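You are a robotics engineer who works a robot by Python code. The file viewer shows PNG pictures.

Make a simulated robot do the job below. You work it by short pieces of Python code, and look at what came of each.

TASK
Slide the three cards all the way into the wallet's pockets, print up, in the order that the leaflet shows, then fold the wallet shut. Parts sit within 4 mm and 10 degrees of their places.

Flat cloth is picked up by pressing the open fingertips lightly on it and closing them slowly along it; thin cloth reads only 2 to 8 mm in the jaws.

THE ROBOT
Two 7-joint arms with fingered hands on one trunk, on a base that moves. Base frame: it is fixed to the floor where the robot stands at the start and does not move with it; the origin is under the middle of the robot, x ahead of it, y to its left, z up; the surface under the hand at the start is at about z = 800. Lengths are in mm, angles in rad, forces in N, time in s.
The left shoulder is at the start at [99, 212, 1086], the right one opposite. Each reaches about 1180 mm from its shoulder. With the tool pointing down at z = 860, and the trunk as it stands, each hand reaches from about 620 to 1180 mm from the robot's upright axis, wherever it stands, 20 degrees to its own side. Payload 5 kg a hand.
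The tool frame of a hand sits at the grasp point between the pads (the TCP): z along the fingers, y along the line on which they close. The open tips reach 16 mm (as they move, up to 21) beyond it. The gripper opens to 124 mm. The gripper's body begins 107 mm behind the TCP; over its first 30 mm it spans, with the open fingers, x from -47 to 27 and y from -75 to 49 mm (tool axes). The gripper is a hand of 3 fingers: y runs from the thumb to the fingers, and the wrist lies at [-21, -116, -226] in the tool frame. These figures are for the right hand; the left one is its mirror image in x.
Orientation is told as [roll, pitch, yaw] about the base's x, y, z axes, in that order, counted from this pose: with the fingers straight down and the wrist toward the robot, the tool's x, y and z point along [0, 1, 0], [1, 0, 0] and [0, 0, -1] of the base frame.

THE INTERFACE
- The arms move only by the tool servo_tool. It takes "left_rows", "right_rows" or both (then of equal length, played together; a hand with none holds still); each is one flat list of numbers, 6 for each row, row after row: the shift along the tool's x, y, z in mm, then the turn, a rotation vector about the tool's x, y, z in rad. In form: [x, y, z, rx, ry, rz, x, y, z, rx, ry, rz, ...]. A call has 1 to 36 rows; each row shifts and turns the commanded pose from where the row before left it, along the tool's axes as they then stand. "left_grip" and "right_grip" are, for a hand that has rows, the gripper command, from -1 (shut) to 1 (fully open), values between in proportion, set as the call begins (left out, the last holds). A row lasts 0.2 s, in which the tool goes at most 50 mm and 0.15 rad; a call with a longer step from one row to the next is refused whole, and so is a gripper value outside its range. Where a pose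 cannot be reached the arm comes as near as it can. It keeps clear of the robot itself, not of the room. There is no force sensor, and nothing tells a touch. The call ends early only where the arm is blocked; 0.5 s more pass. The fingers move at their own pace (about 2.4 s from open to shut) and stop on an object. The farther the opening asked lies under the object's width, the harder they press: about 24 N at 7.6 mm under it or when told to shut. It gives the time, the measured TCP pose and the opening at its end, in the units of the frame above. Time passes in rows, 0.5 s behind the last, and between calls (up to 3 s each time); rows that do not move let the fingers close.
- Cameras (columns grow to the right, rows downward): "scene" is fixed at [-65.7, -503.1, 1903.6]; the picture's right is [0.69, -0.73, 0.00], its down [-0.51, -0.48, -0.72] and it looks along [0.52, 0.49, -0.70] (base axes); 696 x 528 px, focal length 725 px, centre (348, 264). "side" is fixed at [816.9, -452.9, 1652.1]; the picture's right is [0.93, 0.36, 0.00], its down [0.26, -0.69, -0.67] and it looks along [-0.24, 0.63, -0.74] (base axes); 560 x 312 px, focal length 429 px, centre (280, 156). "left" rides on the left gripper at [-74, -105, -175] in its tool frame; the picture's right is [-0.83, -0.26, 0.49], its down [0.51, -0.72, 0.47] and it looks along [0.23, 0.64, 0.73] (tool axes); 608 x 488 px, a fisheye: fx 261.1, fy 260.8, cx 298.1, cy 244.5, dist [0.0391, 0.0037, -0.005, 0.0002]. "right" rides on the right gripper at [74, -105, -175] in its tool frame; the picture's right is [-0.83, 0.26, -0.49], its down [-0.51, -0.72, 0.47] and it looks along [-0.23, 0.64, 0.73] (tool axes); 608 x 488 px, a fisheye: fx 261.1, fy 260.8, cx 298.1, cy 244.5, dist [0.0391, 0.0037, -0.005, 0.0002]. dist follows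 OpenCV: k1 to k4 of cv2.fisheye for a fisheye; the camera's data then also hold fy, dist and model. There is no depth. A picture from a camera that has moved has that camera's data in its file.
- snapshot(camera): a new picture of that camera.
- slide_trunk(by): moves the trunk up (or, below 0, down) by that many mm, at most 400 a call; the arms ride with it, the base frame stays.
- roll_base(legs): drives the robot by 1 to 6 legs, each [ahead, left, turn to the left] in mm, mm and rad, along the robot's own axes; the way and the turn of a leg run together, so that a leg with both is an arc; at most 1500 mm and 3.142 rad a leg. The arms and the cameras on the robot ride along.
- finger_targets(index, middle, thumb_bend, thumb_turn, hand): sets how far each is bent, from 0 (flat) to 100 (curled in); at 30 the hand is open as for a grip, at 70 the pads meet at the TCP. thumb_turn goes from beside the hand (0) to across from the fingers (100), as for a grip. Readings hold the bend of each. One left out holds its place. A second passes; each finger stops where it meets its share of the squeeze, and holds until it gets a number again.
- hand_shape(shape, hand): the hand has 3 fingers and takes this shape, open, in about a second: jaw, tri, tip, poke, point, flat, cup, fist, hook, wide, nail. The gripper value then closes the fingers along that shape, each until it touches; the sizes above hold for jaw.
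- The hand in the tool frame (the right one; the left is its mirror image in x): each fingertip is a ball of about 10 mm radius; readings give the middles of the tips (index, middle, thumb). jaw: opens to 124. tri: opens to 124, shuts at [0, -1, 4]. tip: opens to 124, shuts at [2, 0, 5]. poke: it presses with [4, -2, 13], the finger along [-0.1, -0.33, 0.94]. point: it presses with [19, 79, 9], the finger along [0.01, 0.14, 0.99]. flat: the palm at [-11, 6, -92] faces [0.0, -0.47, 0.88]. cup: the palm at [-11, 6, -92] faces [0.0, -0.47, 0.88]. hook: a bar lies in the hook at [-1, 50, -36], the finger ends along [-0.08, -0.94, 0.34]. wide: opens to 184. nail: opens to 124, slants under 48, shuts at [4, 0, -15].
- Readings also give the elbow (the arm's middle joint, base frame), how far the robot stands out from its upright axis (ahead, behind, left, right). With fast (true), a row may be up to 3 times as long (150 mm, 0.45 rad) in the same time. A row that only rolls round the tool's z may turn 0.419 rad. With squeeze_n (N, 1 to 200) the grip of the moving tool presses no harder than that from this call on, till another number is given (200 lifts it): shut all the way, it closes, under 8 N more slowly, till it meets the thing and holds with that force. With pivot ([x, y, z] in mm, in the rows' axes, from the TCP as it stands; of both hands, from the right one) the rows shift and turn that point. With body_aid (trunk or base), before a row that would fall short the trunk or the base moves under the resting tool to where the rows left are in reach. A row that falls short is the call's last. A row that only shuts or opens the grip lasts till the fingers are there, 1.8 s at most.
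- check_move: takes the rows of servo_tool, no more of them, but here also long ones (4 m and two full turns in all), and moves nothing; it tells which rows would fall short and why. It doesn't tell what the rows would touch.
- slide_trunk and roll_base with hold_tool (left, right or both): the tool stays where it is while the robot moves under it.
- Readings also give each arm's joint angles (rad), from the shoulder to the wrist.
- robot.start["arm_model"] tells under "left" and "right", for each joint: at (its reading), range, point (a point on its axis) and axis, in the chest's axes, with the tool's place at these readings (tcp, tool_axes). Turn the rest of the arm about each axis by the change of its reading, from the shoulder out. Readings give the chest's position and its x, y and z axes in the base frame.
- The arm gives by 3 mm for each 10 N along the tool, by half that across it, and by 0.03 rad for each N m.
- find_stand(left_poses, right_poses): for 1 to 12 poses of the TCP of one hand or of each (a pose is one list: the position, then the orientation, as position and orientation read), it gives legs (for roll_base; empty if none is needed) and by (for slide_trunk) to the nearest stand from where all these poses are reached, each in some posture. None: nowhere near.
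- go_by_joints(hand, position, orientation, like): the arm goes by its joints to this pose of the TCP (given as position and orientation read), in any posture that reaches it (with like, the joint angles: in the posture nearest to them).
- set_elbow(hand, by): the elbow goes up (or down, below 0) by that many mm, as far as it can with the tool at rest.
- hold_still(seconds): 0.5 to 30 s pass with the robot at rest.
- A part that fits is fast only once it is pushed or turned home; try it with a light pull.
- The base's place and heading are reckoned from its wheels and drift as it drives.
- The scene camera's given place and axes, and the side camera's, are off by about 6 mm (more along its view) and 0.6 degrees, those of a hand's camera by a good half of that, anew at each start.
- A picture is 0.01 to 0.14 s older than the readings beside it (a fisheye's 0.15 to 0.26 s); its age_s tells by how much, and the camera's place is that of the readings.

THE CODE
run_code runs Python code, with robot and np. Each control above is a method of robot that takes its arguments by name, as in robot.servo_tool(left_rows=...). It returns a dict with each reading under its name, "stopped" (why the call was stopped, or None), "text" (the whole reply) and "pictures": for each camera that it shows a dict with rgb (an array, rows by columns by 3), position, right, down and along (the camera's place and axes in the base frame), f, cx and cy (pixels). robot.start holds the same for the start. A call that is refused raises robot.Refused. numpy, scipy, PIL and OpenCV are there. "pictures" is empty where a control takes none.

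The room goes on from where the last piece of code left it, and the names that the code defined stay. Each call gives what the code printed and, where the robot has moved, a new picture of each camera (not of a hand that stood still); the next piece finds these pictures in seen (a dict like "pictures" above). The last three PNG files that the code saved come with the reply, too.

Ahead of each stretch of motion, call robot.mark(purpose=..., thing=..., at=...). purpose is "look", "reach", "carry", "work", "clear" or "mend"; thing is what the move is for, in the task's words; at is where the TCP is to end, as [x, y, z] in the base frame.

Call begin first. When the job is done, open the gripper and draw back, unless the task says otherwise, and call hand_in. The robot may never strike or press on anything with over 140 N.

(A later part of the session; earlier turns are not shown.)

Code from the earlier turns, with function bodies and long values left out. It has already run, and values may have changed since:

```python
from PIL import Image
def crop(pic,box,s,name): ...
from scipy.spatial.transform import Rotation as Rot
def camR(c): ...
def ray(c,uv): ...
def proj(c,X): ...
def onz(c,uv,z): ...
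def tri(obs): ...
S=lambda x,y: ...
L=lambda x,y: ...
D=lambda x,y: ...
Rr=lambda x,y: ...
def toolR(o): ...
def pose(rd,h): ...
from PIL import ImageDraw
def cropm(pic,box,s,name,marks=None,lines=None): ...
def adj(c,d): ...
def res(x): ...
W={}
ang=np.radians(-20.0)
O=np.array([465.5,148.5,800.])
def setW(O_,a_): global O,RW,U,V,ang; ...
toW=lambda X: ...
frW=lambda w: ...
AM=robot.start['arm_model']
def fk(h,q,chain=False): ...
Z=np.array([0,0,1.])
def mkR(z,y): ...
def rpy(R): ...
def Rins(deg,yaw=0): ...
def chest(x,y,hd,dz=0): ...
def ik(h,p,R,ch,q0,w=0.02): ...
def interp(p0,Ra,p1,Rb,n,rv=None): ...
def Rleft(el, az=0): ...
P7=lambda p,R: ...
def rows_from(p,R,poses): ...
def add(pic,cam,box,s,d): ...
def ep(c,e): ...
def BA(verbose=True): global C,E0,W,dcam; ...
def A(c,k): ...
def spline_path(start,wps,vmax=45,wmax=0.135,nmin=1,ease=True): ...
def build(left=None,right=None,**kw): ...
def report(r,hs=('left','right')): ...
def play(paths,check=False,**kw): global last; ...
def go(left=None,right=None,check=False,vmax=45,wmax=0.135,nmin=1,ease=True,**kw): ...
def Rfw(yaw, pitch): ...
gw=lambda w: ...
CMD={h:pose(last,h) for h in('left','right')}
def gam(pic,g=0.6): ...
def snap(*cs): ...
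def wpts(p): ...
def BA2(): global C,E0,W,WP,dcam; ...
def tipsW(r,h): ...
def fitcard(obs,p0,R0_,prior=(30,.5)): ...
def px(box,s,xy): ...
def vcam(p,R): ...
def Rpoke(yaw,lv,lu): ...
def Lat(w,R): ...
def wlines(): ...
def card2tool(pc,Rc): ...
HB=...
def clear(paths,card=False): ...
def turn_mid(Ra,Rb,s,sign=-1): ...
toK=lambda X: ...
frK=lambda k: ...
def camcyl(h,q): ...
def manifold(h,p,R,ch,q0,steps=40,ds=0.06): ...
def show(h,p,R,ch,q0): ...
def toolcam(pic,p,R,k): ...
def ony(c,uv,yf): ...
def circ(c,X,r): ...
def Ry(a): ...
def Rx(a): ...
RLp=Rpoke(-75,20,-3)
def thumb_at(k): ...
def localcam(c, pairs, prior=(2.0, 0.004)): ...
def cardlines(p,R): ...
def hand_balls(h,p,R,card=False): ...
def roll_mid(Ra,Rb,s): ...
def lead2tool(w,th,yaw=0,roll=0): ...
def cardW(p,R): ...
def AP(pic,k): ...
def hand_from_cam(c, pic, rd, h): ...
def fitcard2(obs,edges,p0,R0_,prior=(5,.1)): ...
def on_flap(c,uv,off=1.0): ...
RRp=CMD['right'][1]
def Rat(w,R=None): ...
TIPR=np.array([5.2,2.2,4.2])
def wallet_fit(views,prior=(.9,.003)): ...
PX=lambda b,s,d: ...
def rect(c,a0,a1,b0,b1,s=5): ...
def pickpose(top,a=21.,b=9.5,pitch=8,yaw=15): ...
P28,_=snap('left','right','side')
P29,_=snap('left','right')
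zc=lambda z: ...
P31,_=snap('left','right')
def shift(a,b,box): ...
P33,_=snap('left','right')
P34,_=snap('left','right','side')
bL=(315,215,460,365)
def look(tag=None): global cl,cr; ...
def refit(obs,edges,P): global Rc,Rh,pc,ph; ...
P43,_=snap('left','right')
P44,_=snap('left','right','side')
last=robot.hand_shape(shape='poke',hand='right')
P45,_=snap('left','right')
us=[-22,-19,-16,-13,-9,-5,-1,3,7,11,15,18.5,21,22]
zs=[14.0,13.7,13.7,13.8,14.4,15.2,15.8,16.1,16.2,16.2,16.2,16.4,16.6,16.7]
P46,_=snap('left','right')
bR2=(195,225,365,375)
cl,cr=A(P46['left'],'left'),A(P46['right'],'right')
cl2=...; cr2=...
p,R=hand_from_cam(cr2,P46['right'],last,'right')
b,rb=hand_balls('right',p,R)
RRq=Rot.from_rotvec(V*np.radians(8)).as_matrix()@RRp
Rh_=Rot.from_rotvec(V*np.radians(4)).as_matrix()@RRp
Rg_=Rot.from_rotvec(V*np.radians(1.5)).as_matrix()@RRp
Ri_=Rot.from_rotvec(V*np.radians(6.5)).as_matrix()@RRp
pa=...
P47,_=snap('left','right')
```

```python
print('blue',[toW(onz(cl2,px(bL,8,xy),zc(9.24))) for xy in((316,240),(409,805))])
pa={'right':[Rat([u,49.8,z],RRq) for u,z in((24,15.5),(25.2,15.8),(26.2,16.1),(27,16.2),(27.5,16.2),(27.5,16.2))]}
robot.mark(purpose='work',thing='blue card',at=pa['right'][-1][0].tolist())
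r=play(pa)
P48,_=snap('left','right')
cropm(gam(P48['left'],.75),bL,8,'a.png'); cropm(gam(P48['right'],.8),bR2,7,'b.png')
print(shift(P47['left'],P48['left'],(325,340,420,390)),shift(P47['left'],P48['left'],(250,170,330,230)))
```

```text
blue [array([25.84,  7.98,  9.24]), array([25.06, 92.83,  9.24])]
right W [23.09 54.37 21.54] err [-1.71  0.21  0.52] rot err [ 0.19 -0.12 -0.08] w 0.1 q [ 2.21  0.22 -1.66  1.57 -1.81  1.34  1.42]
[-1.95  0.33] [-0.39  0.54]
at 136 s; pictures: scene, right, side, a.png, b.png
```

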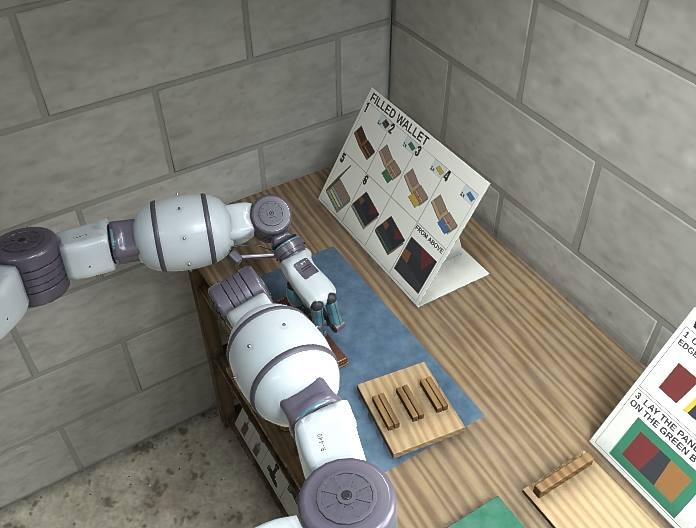

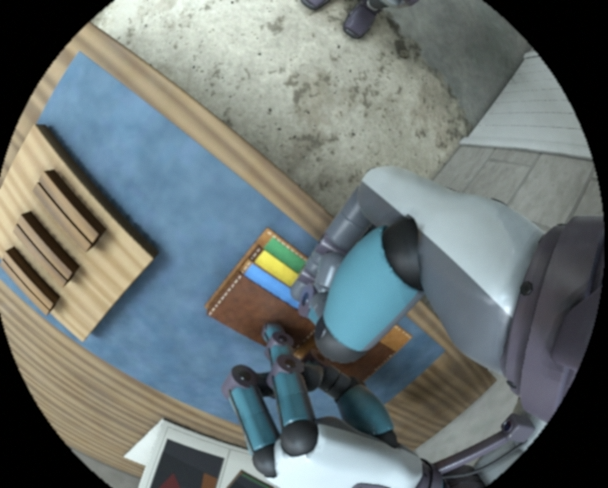

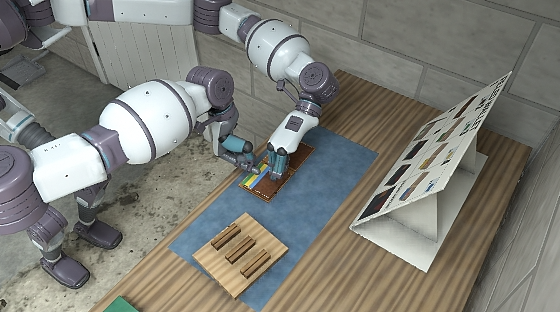

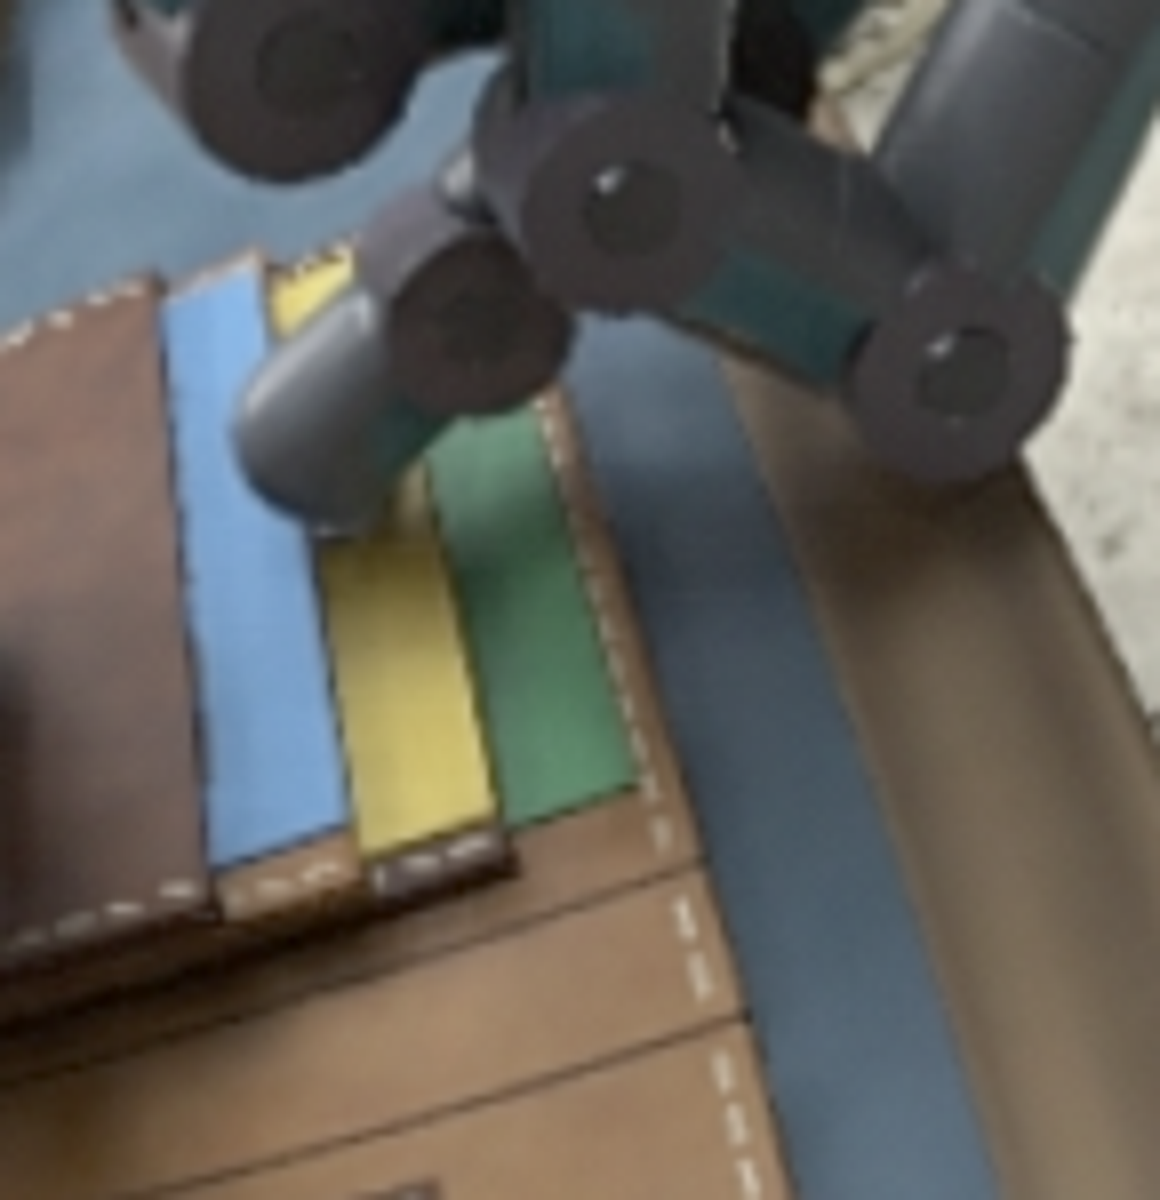

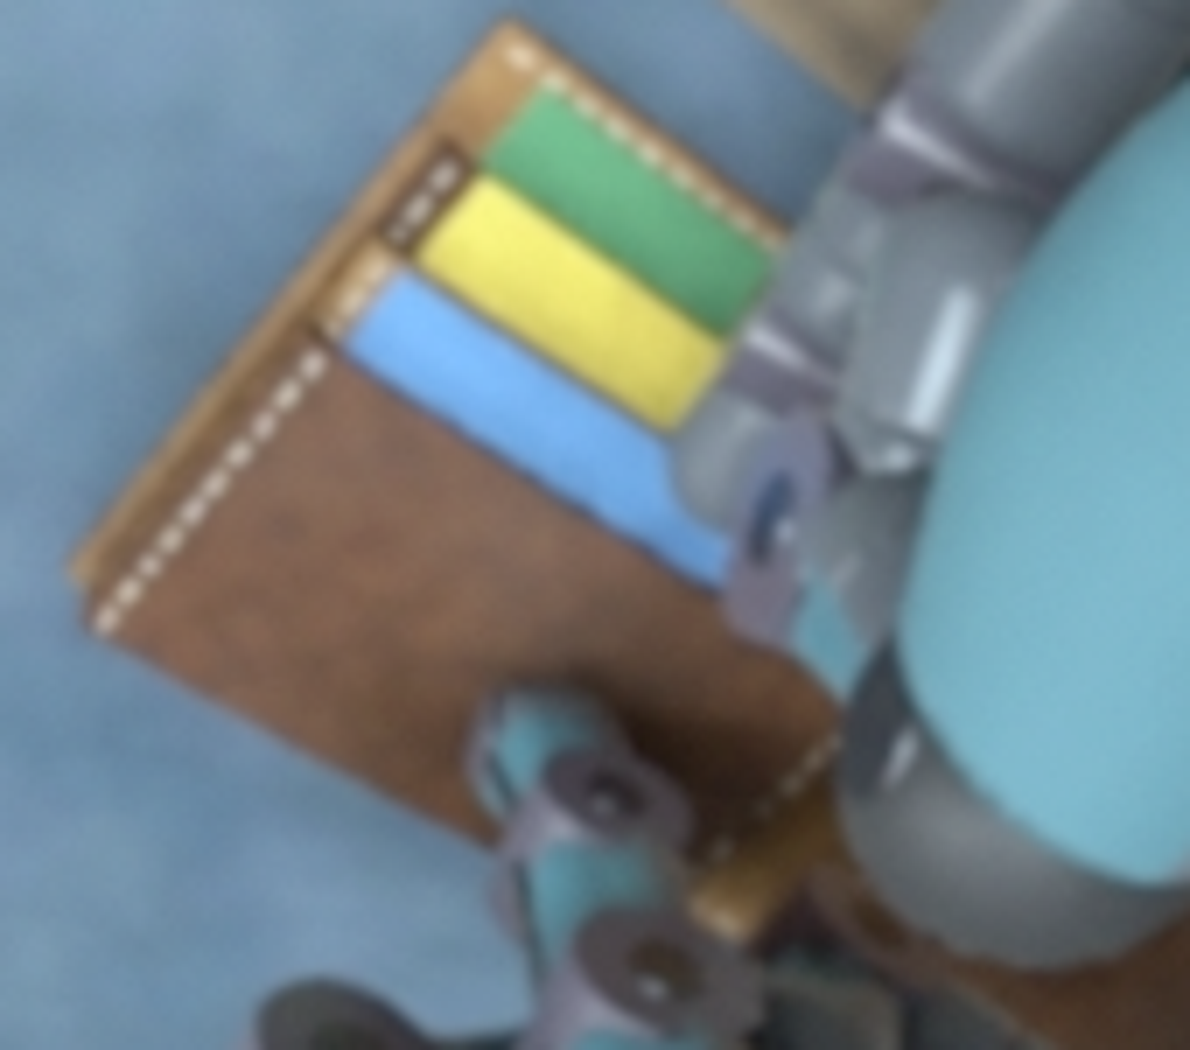

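```python
cl,cr=A(P48['left'],'left'),A(P48['right'],'right')
cl2,cr2=wallet_fit([(cl,PX(bL,8,{'top pocket near R':(154,270),'mid pocket near R':(262,246),'top pocket near L':(211,898),'mid pocket near L':(360,872),'low pocket near L':(510,847),'hinge1 near':(706,860),'hinge2 near':(748,1016),'flap pocket':(435,1180)})),
 (cr,PX(bR2,7,{'base near R':(509,12),'base far R':(63,569),'top pocket far R':(82,627),'top pocket near R':(310,330),'mid pocket near R':(376,236),'low pocket near R':(445,137)}))])
for nm,z,pts in(('blue',9.24,((cl2,bL,8,(258,260)),(cl2,bL,8,(347,822)),(cr2,bR2,7,(402,266)))),('yellow',5.4,((cl2,bL,8,(496,812)),(cr2,bR2,7,(485,172)))),('green',1.5,((cl2,bL,8,(639,783)),(cr2,bR2,7,(545,85))))):
    print(nm,[toW(onz(c,px(b,s,xy),zc(z))) for c,b,s,xy in pts])
cropm(gam(P48['left'],.75),(335,300,405,335),16,'a.png'); cropm(gam(P33['left'],.75),(335,303,405,338),16,'b.png')
```

```text
wallet moved [3.46 0.74 0.  ] 1.72 rms 1.01
blue [array([28.67,  7.79,  9.24]), array([28.75, 92.8 ,  9.24]), array([29.46,  7.48,  9.24])]
yellow [array([16.1, 94.4,  5.4]), array([15.46,  9.08,  5.4 ])]
green [array([ 3.63, 93.89,  1.5 ]), array([3.69, 9.03, 1.5 ])]
at 136 s; pictures: a.png, b.png
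```

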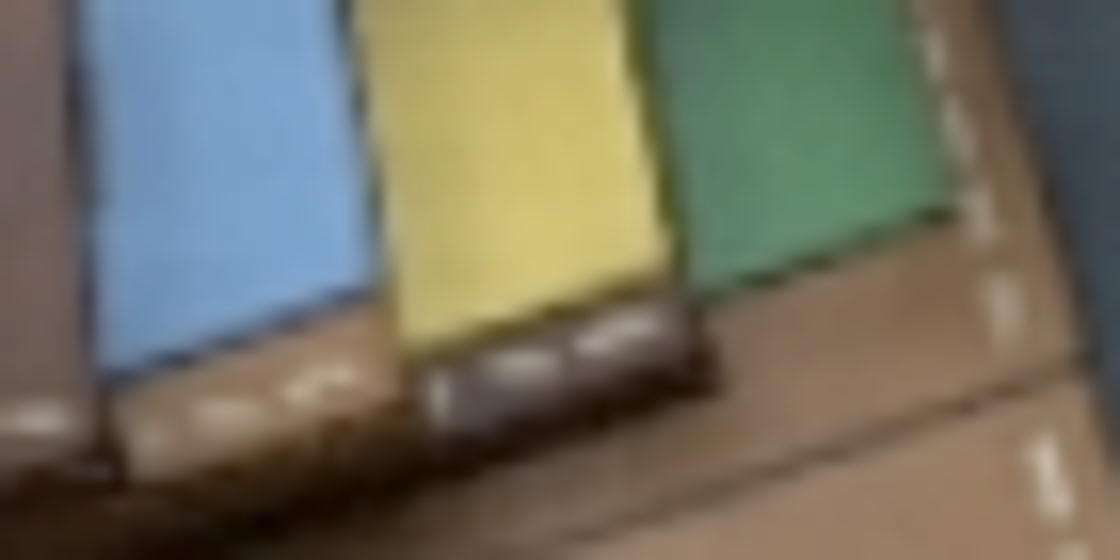

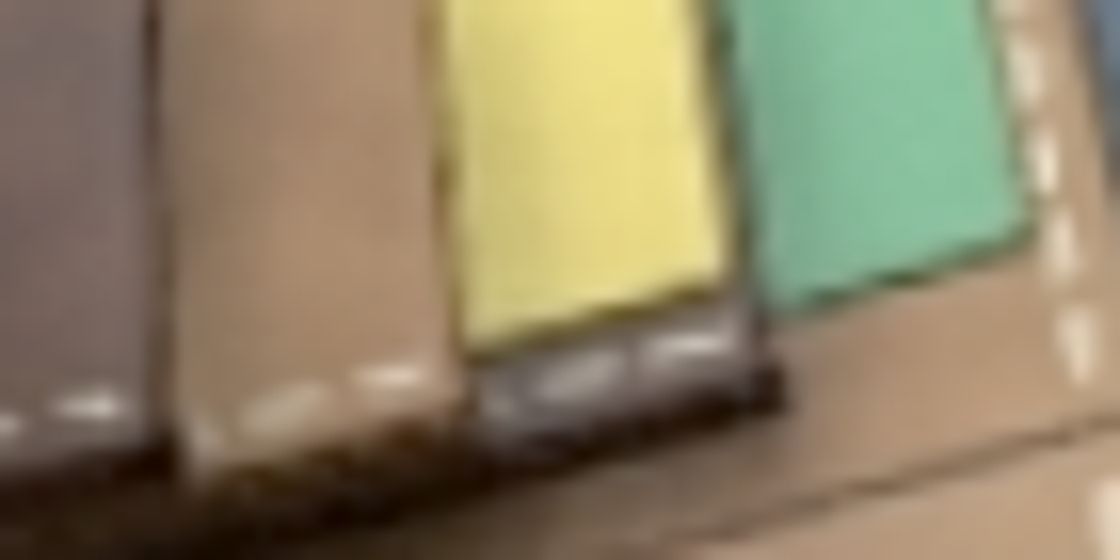

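```python
Ps,_=snap('side','scene','left','right')
cs=A(Ps['side'],'side'); cc=A(Ps['scene'],'scene')
k2=['flap near','flap far','base near R','base far R','hinge1 far','hinge2 far','hinge1 near','hinge2 near','top pocket far R','top pocket far L']
cropm(Ps['side'],(230,120,330,205),11,'a.png',marks=[proj(cs,W[k])[0] for k in k2]); cropm(gam(Ps['right'],.8),(280,290,440,410),7,'b.png',marks=[proj(cr2,W[k])[0] for k in k2])
cropm(Ps['scene'],(310,80,500,310),5,'c.png')
print(O,np.degrees(ang))
print([ (j['range']) for j in robot.start['arm_model']['left']['joints']] if 'joints' in robot.start['arm_model']['left'] else robot.start['arm_model']['left'].keys())
```

```text
[485.76 142.89 803.76] -13.527617576036521
dict_keys(['at', 'range', 'point', 'axis', 'slides', 'tcp', 'tool_axes'])
at 136 s; pictures: a.png, b.png, c.png
```

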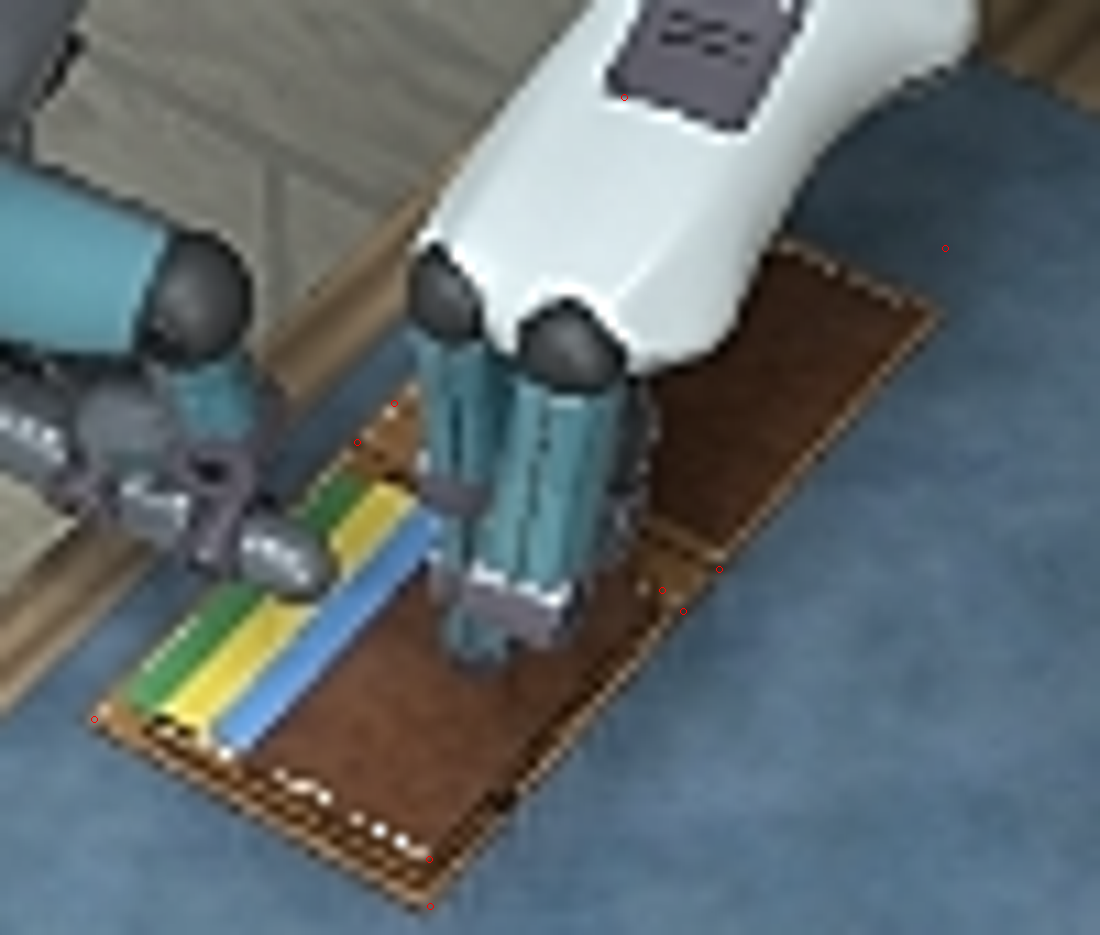

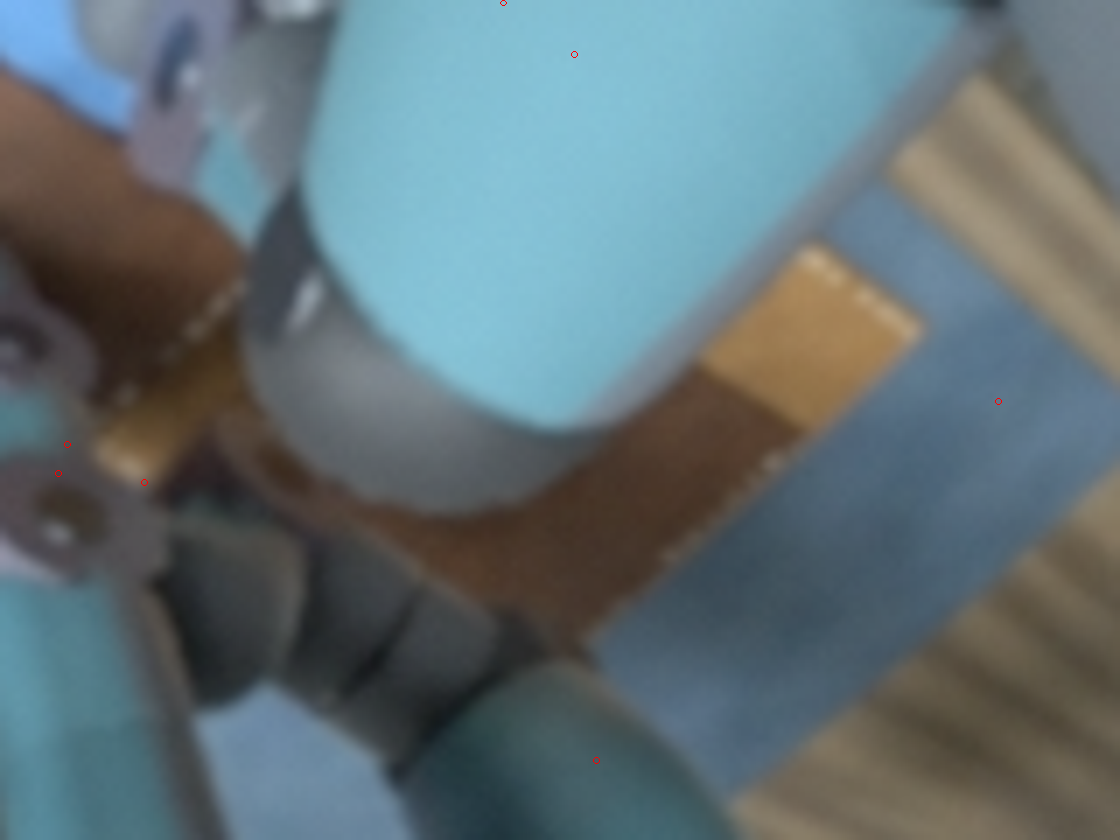

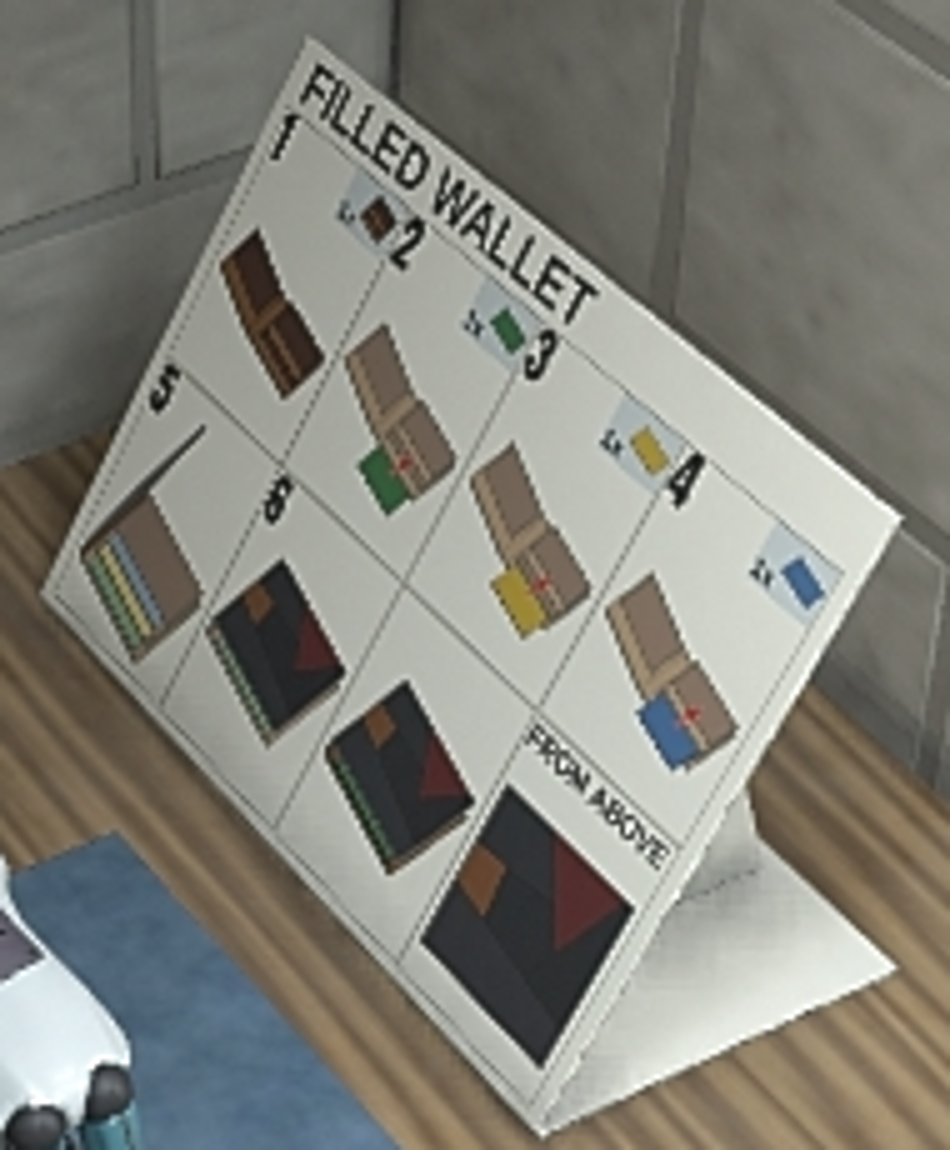

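```python
bS=(230,120,330,205); bR3=(280,290,440,410)
cs2=localcam(cs,[(W['base near R'],px(bS,11,(88,713))),(W['base far R'],px(bS,11,(428,908))),(W['top pocket far R'],px(bS,11,(430,862)))])
def flap_pt(u,th,L=104.): return frW([u,119.2+L*np.cos(np.radians(th)),L*np.sin(np.radians(th))])
for th in(0,2,4,6,8,12.8): print(th,(proj(cs2,flap_pt(95,th))[0]-bS[:2])*11,(proj(cr2,flap_pt(0,th))[0]-bR3[:2])*7,(proj(cr2,flap_pt(95,th))[0]-bR3[:2])*7)
ims=[]
for n in sorted([n for n in globals() if n.startswith('P') and n[1:].isdigit()],key=lambda s:int(s[1:])):
    d=globals()[n]
    if isinstance(d,dict) and 'side' in d:
        im=cropm(d['side'],(270,120,330,180),5,None); ImageDraw.Draw(im).text((4,4),n,fill=(255,0,0)); ims.append(im)
im=cropm(robot.start['pictures']['side'],(270,120,330,180),5,None); ims=[im]+ims+[cropm(Ps['side'],(270,120,330,180),5,None)]
print(len(ims))
sheet=Image.new('RGB',(300*5,300*((len(ims)+4)//5)))
for i,im in enumerate(ims): sheet.paste(im,(300*(i%5),300*(i//5)))
sheet.save('a.png'); cropm(gam(Ps['left'],.7),(250,300,480,488),5,'b.png')
```

```text
nudge [-0.1   0.24 -0.18] [-0.    0.03 -0.04] res [ 0.4  0.5 -0.  -0.2 -0.3 -0.2]
0 [943.63 307.4 ] [936.98 323.48] [560.2  669.69]
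2 [944.38 297.52] [947.2  335.89] [566.68 683.89]
4 [944.87 287.91] [957.2  348.22] [572.81 698.09]
6 [945.1  278.58] [966.96 360.45] [578.59 712.28]
8 [945.06 269.55] [976.49 372.58] [583.99 726.44]
12.8 [943.88 249.14] [998.29 401.2 ] [595.38 760.26]
19
at 136 s; pictures: a.png, b.png
```

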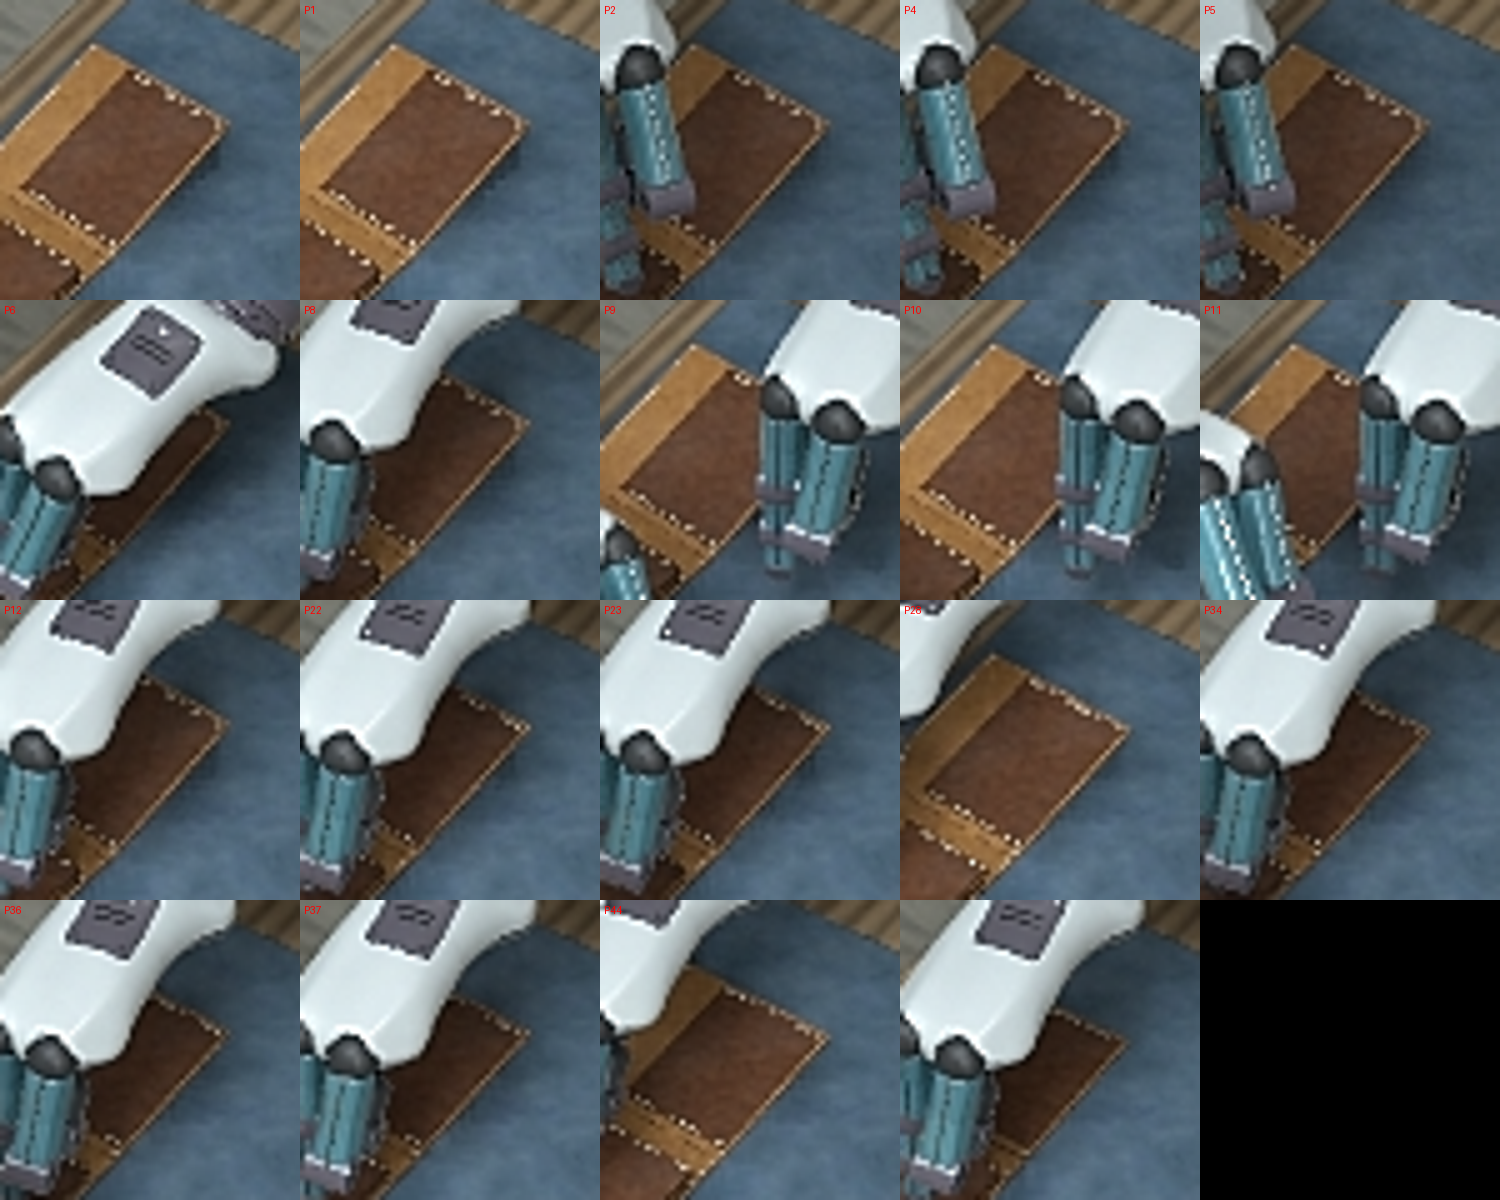

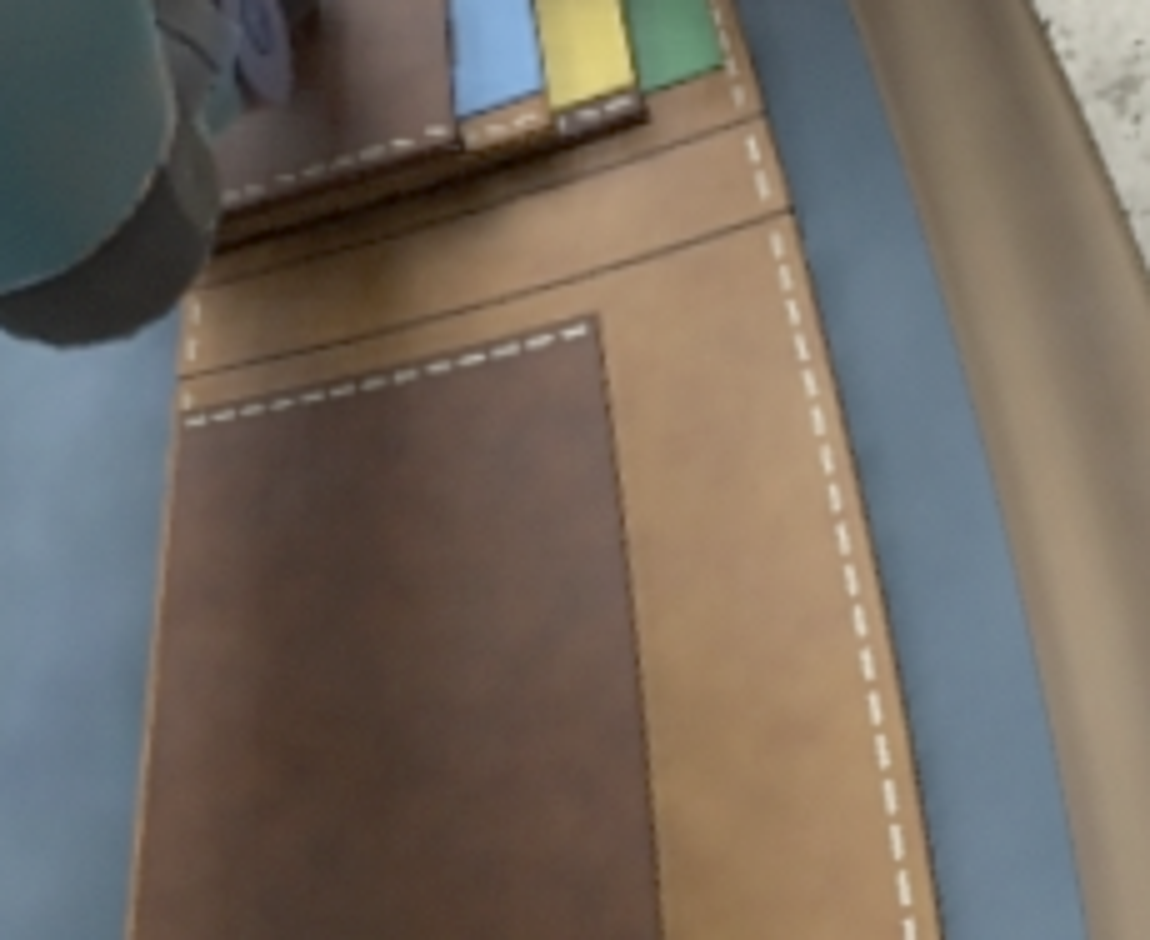

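```python
def big(pic,c,w=24,s=20,g=.6):
    return cropm(gam(pic,g),(int(c[0]-w),int(c[1]-w),int(c[0]+w),int(c[1]+w)),s/2*1.0,None)
tiles=[big(P44['left'],(353,232)),big(P44['left'],(380,248)),big(P28['left'],(347,232)),big(P43['left'],(319,260)),big(P48['left'],(410,205)),big(P45['left'],(420,245)),big(P29['left'],(434,247)),big(P48['left'],(360,268)),big(P34['right'],(22,268))]
sheet=Image.new('RGB',(480*3,480*3))
for i,im in enumerate(tiles): sheet.paste(im,(480*(i%3),480*(i//3)))
sheet.save('a.png')
print(AM['left']['range'])
```

```text
[[-1.15192, 2.96706], [-0.40143, 2.56563], [-2.56563, 2.56563], [0.03491, 2.51327], [-2.86234, 2.86234], [-2.00713, 2.00713], [-3.00197, 3.00197]]
at 136 s; pictures: a.png
```

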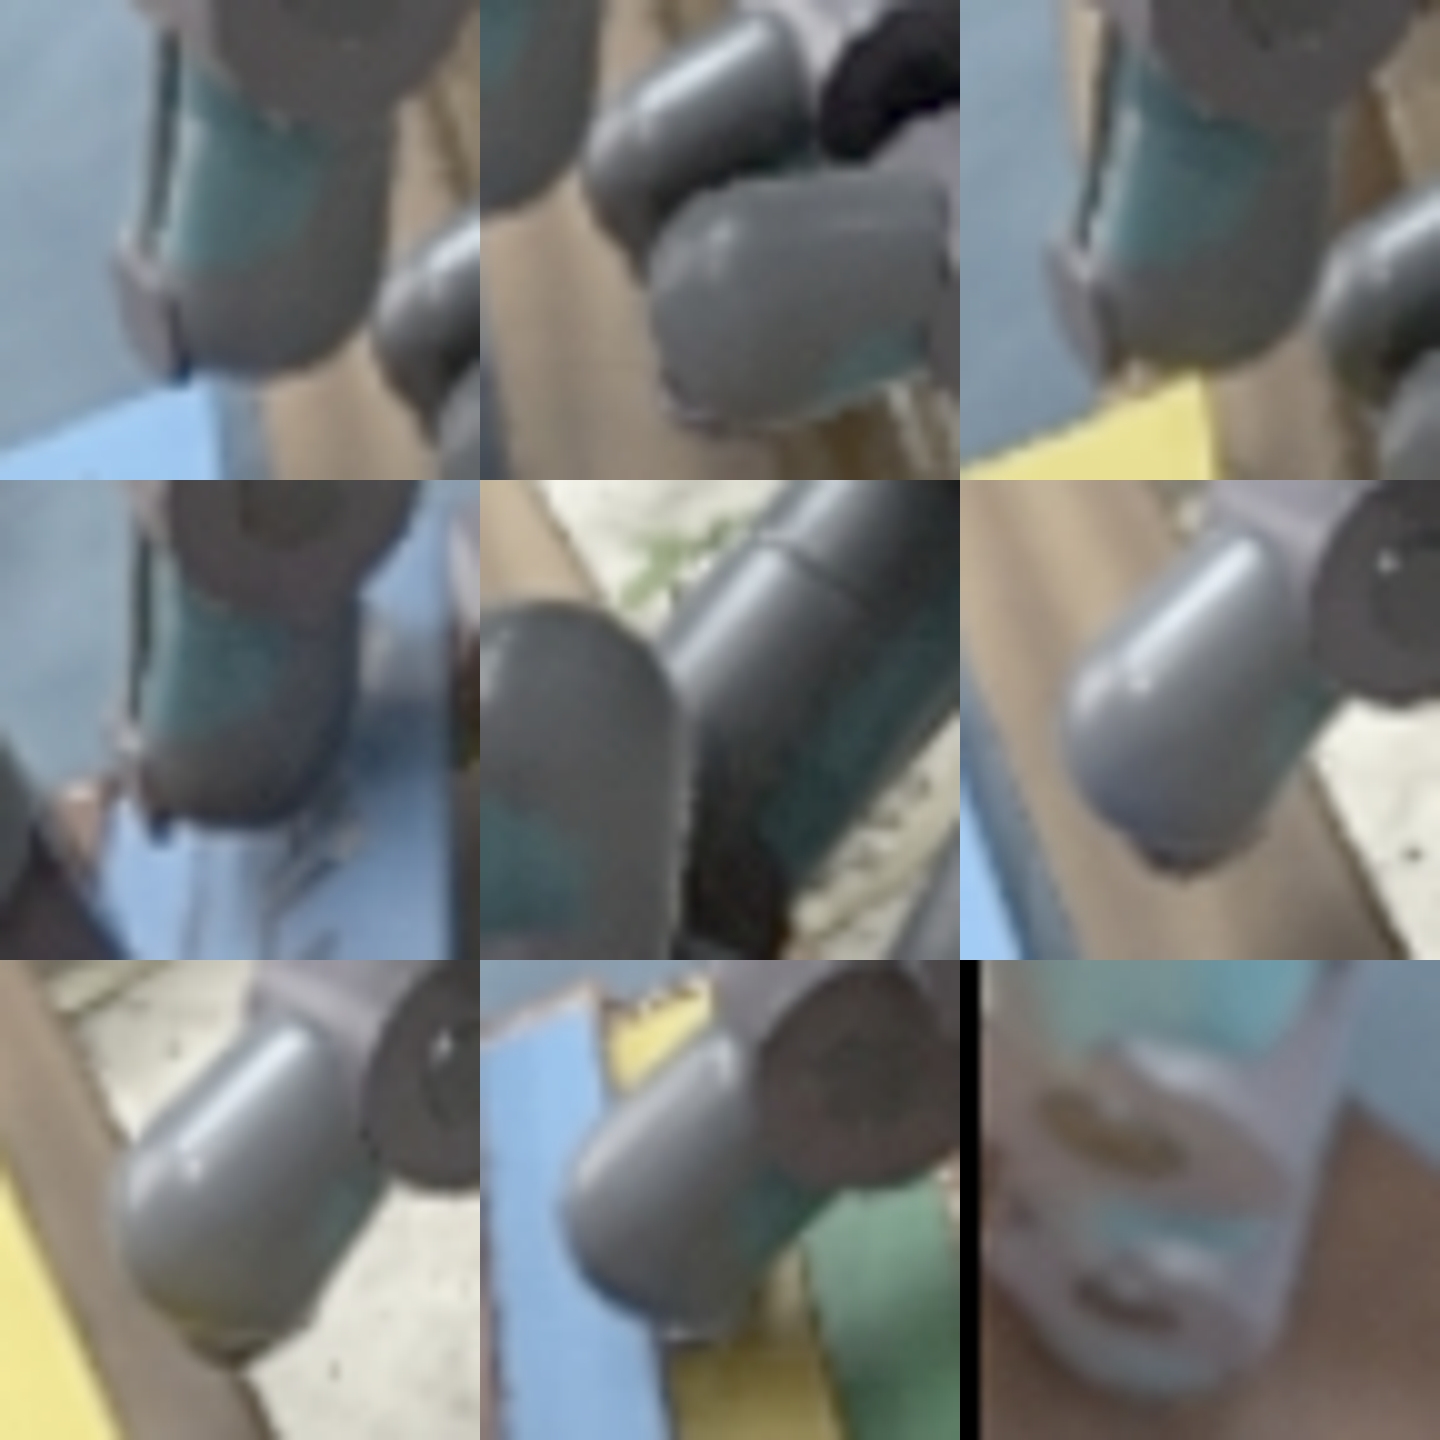

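```python
print('now: yaw',np.degrees(ang),'O',O)
S0=robot.start['pictures']; cs0=A(S0['side'],'side')
cropm(S0['side'],(220,120,330,205),10,'a.png')
# table edge and flap corner from the left camera
b=(250,300,480,488)
for xy in((1025,5),(1090,150),(1148,265)): print('table edge',toW(onz(cl2,px(b,5,xy),zc(-3.5))))
for xy in((858,5),(985,400),(1045,700),(1085,935)): print('mat edge',toW(onz(cl2,px(b,5,xy),zc(-3.5))))
for xy in((792,210),(880,580),(940,935)): print('flap near edge',toW(onz(cl2,px(b,5,xy),zc(0))))
cropm(gam(Ps['left'],.7),(380,280,560,488),5,'b.png')
print('right cam corner',toW(onz(cr2,px(bR3,7,(926,325)),zc(0))),'side cam far corner',toW(onz(cs2,px(bS,11,(942,315)),zc(0))))
ch=(np.array(last['chest position']),np.array(last['chest axes']).T); ql=np.array(last['left_joint angles'])
def RB(head,slope,roll=0):
    h,s=np.radians([head,slope]); f=U*np.cos(h)+V*np.sin(h); z=f*np.cos(s)-Z*np.sin(s); y=np.cross(f,Z)
    return Rot.from_rotvec(z*np.radians(roll)).as_matrix()@mkR(z,y)
for head,slope,roll in((-25,30,0),(-40,30,0),(-15,30,0),(-25,30,20),(-25,25,35),(-10,20,45),(-25,40,0)):
    R=RB(head,slope,roll); p,_=Lat([-50,195,-12],R); d=R@np.array([.1,-.33,.94])@RW
    q,e,c,m=ik('left',p,R,ch,ql); bl,rb=hand_balls('left',p,R)
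    print((head,slope,roll),'link',d.round(2),'e',round(e,1),'q',q.round(2),'elbow',c[3].round(),'wrist',toW(c[5]).round(),'cam',camcyl('left',q),'turn',np.degrees(Rot.from_matrix(R@RLp.T).magnitude()).round())
```

```text
now: yaw -13.527617576036521 O [485.76 142.89 803.76]
table edge [-38.85 100.11  -3.5 ]
table edge [-38.5  124.94  -3.5 ]
table edge [-39.4  142.65  -3.5 ]
mat edge [-17.05  88.81  -3.5 ]
mat edge [-16.04 151.32  -3.5 ]
mat edge [-13.91 187.08  -3.5 ]
mat edge [-13.09 212.69  -3.5 ]
flap near edge [  0.08 119.33   0.  ]
flap near edge [  0.14 169.42   0.  ]
flap near edge [  0.48 208.9    0.  ]
right cam corner [  1.37 221.22   0.  ] side cam far corner [ 96.01 220.73  -0.  ]
(-25, 30, 0) link [ 0.92 -0.07 -0.38] e 0.0 q [ 1.56  1.23 -1.1   1.72  2.47 -0.86 -2.59] elbow [ 19. 750. 987.] wrist [-168.  381.  126.] cam (-7, 108) turn 68.0
(-40, 30, 0) link [ 0.87 -0.3  -0.38] e 0.0 q [ 1.51  1.11 -0.94  1.54  2.42 -1.23 -2.68] elbow [ 54. 721. 949.] wrist [-116.  405.  126.] cam (6, 108) turn 73.0
(-15, 30, 0) link [ 0.92  0.1  -0.38] e 0.0 q [ 1.55  1.28 -1.14  1.83  2.41 -0.63 -2.46] elbow [  1. 761. 999.] wrist [-199.  357.  126.] cam (-12, 108) turn 65.0
(-25, 30, 20) link [ 0.95 -0.14 -0.29] e 0.0 q [ 1.7   1.23 -1.21  1.75  2.24 -0.94 -2.65] elbow [  34.  747. 1005.] wrist [-157.  358.  160.] cam (-7, 108) turn 81.0
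(-25, 25, 35) link [ 0.97 -0.22 -0.15] e 0.1 q [ 1.54  1.21 -1.    1.81  2.02 -0.97 -2.75] elbow [ 24. 747. 981.] wrist [-170.  341.  167.] cam (-13, 108) turn 96.0
(-10, 20, 45) link [ 1.   -0.01 -0.04] e 0.0 q [ 1.83  1.3  -1.41  1.99  1.69 -0.63 -2.42] elbow [  12.  762. 1034.] wrist [-217.  290.  163.] cam (-10, 108) turn 99.0
(-25, 40, 0) link [ 0.85 -0.03 -0.53] e 0.0 q [ 1.7   1.2  -1.2   1.7   2.34 -0.95 -2.35] elbow [  42.  742. 1001.] wrist [-144.  369.  156.] cam (15, 107) turn 60.0
at 136 s; pictures: a.png, b.png
```

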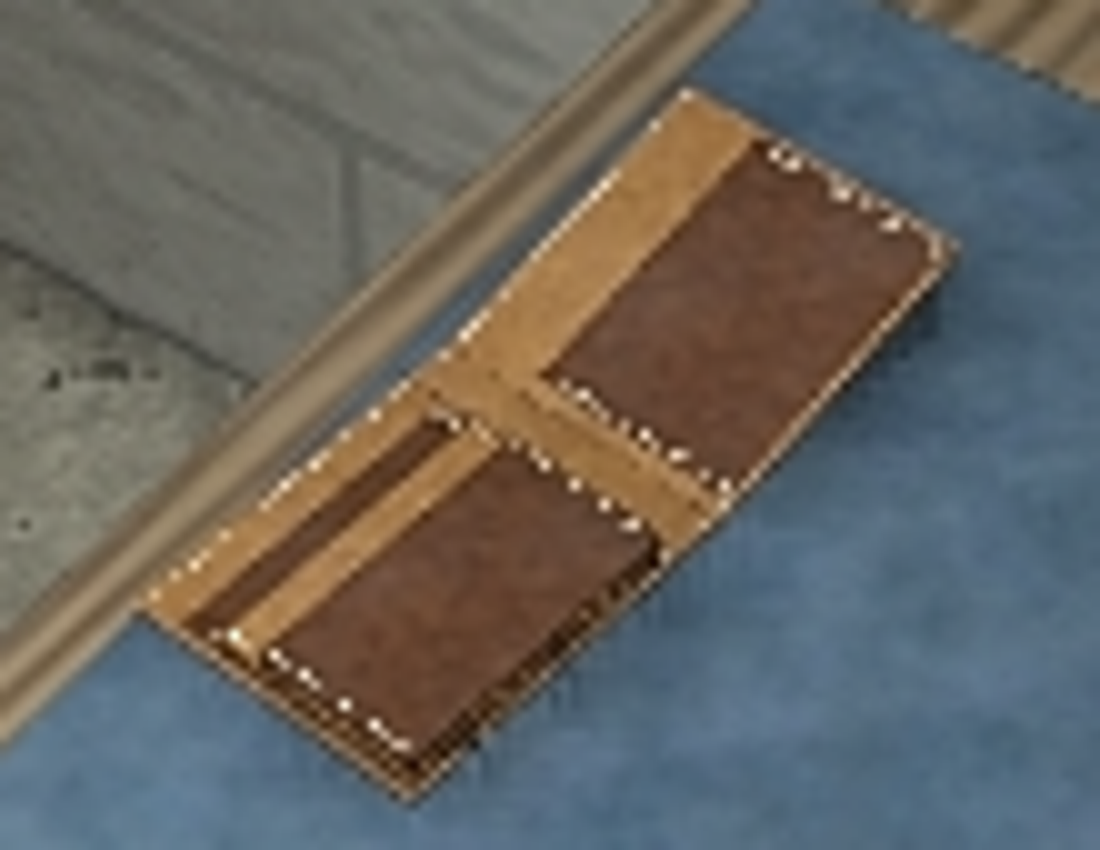

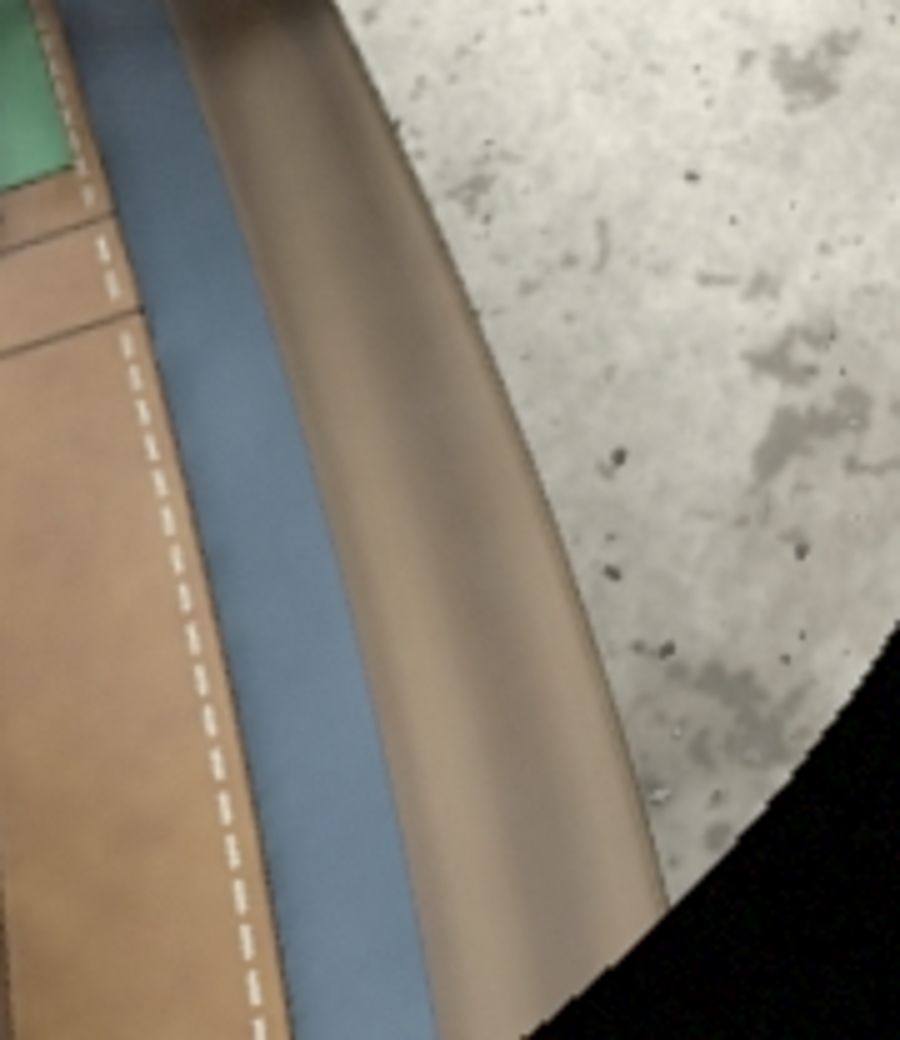

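```python
b0=(220,120,330,205)
pn,pf,pb=[onz(cs0,px(b0,10,xy),z) for xy,z in(((135,610),zc(0)),((409,803),zc(0)),((668,560),zc(0)))]
fn,ff=[onz(cs0,px(b0,10,xy),zc(23)) for xy in((686,85),(962,243))]
print('start corners',toW(pn),toW(pf),toW(fn),toW(ff),'start yaw rel. now',np.degrees(np.arctan2(-(toW(ff)-toW(pf))[0],(toW(ff)-toW(pf))[1])),np.degrees(np.arctan2(-(toW(fn)-toW(pn))[0],(toW(fn)-toW(pn))[1])))
b=(380,280,560,488)
for xy in((335,5),(470,300),(582,600),(665,900)): print('table edge',toW(onz(cl2,px(b,5,xy),zc(-3.5))))
cropm(S0['scene'],(0,150,420,528),2.5,'a.png'); cropm(Ps['side'],(0,0,420,200),3,'b.png')
print(W['table corner'],toW(W['table corner']))
```

```text
start corners [-19.65   3.95   0.  ] [74.56 -6.22  0.  ] [  3.3  224.99  23.  ] [ 98.71 215.56  23.  ] start yaw rel. now -6.216805251169317 -5.925913533092294
table edge [-40.21  80.74  -3.5 ]
table edge [-39.4  133.12  -3.5 ]
table edge [-38.63 173.06  -3.5 ]
table edge [-37.63 206.93  -3.5 ]
[590.88 713.47 800.76] [-31.27 579.35  -3.  ]
at 136 s; pictures: a.png, b.png
```

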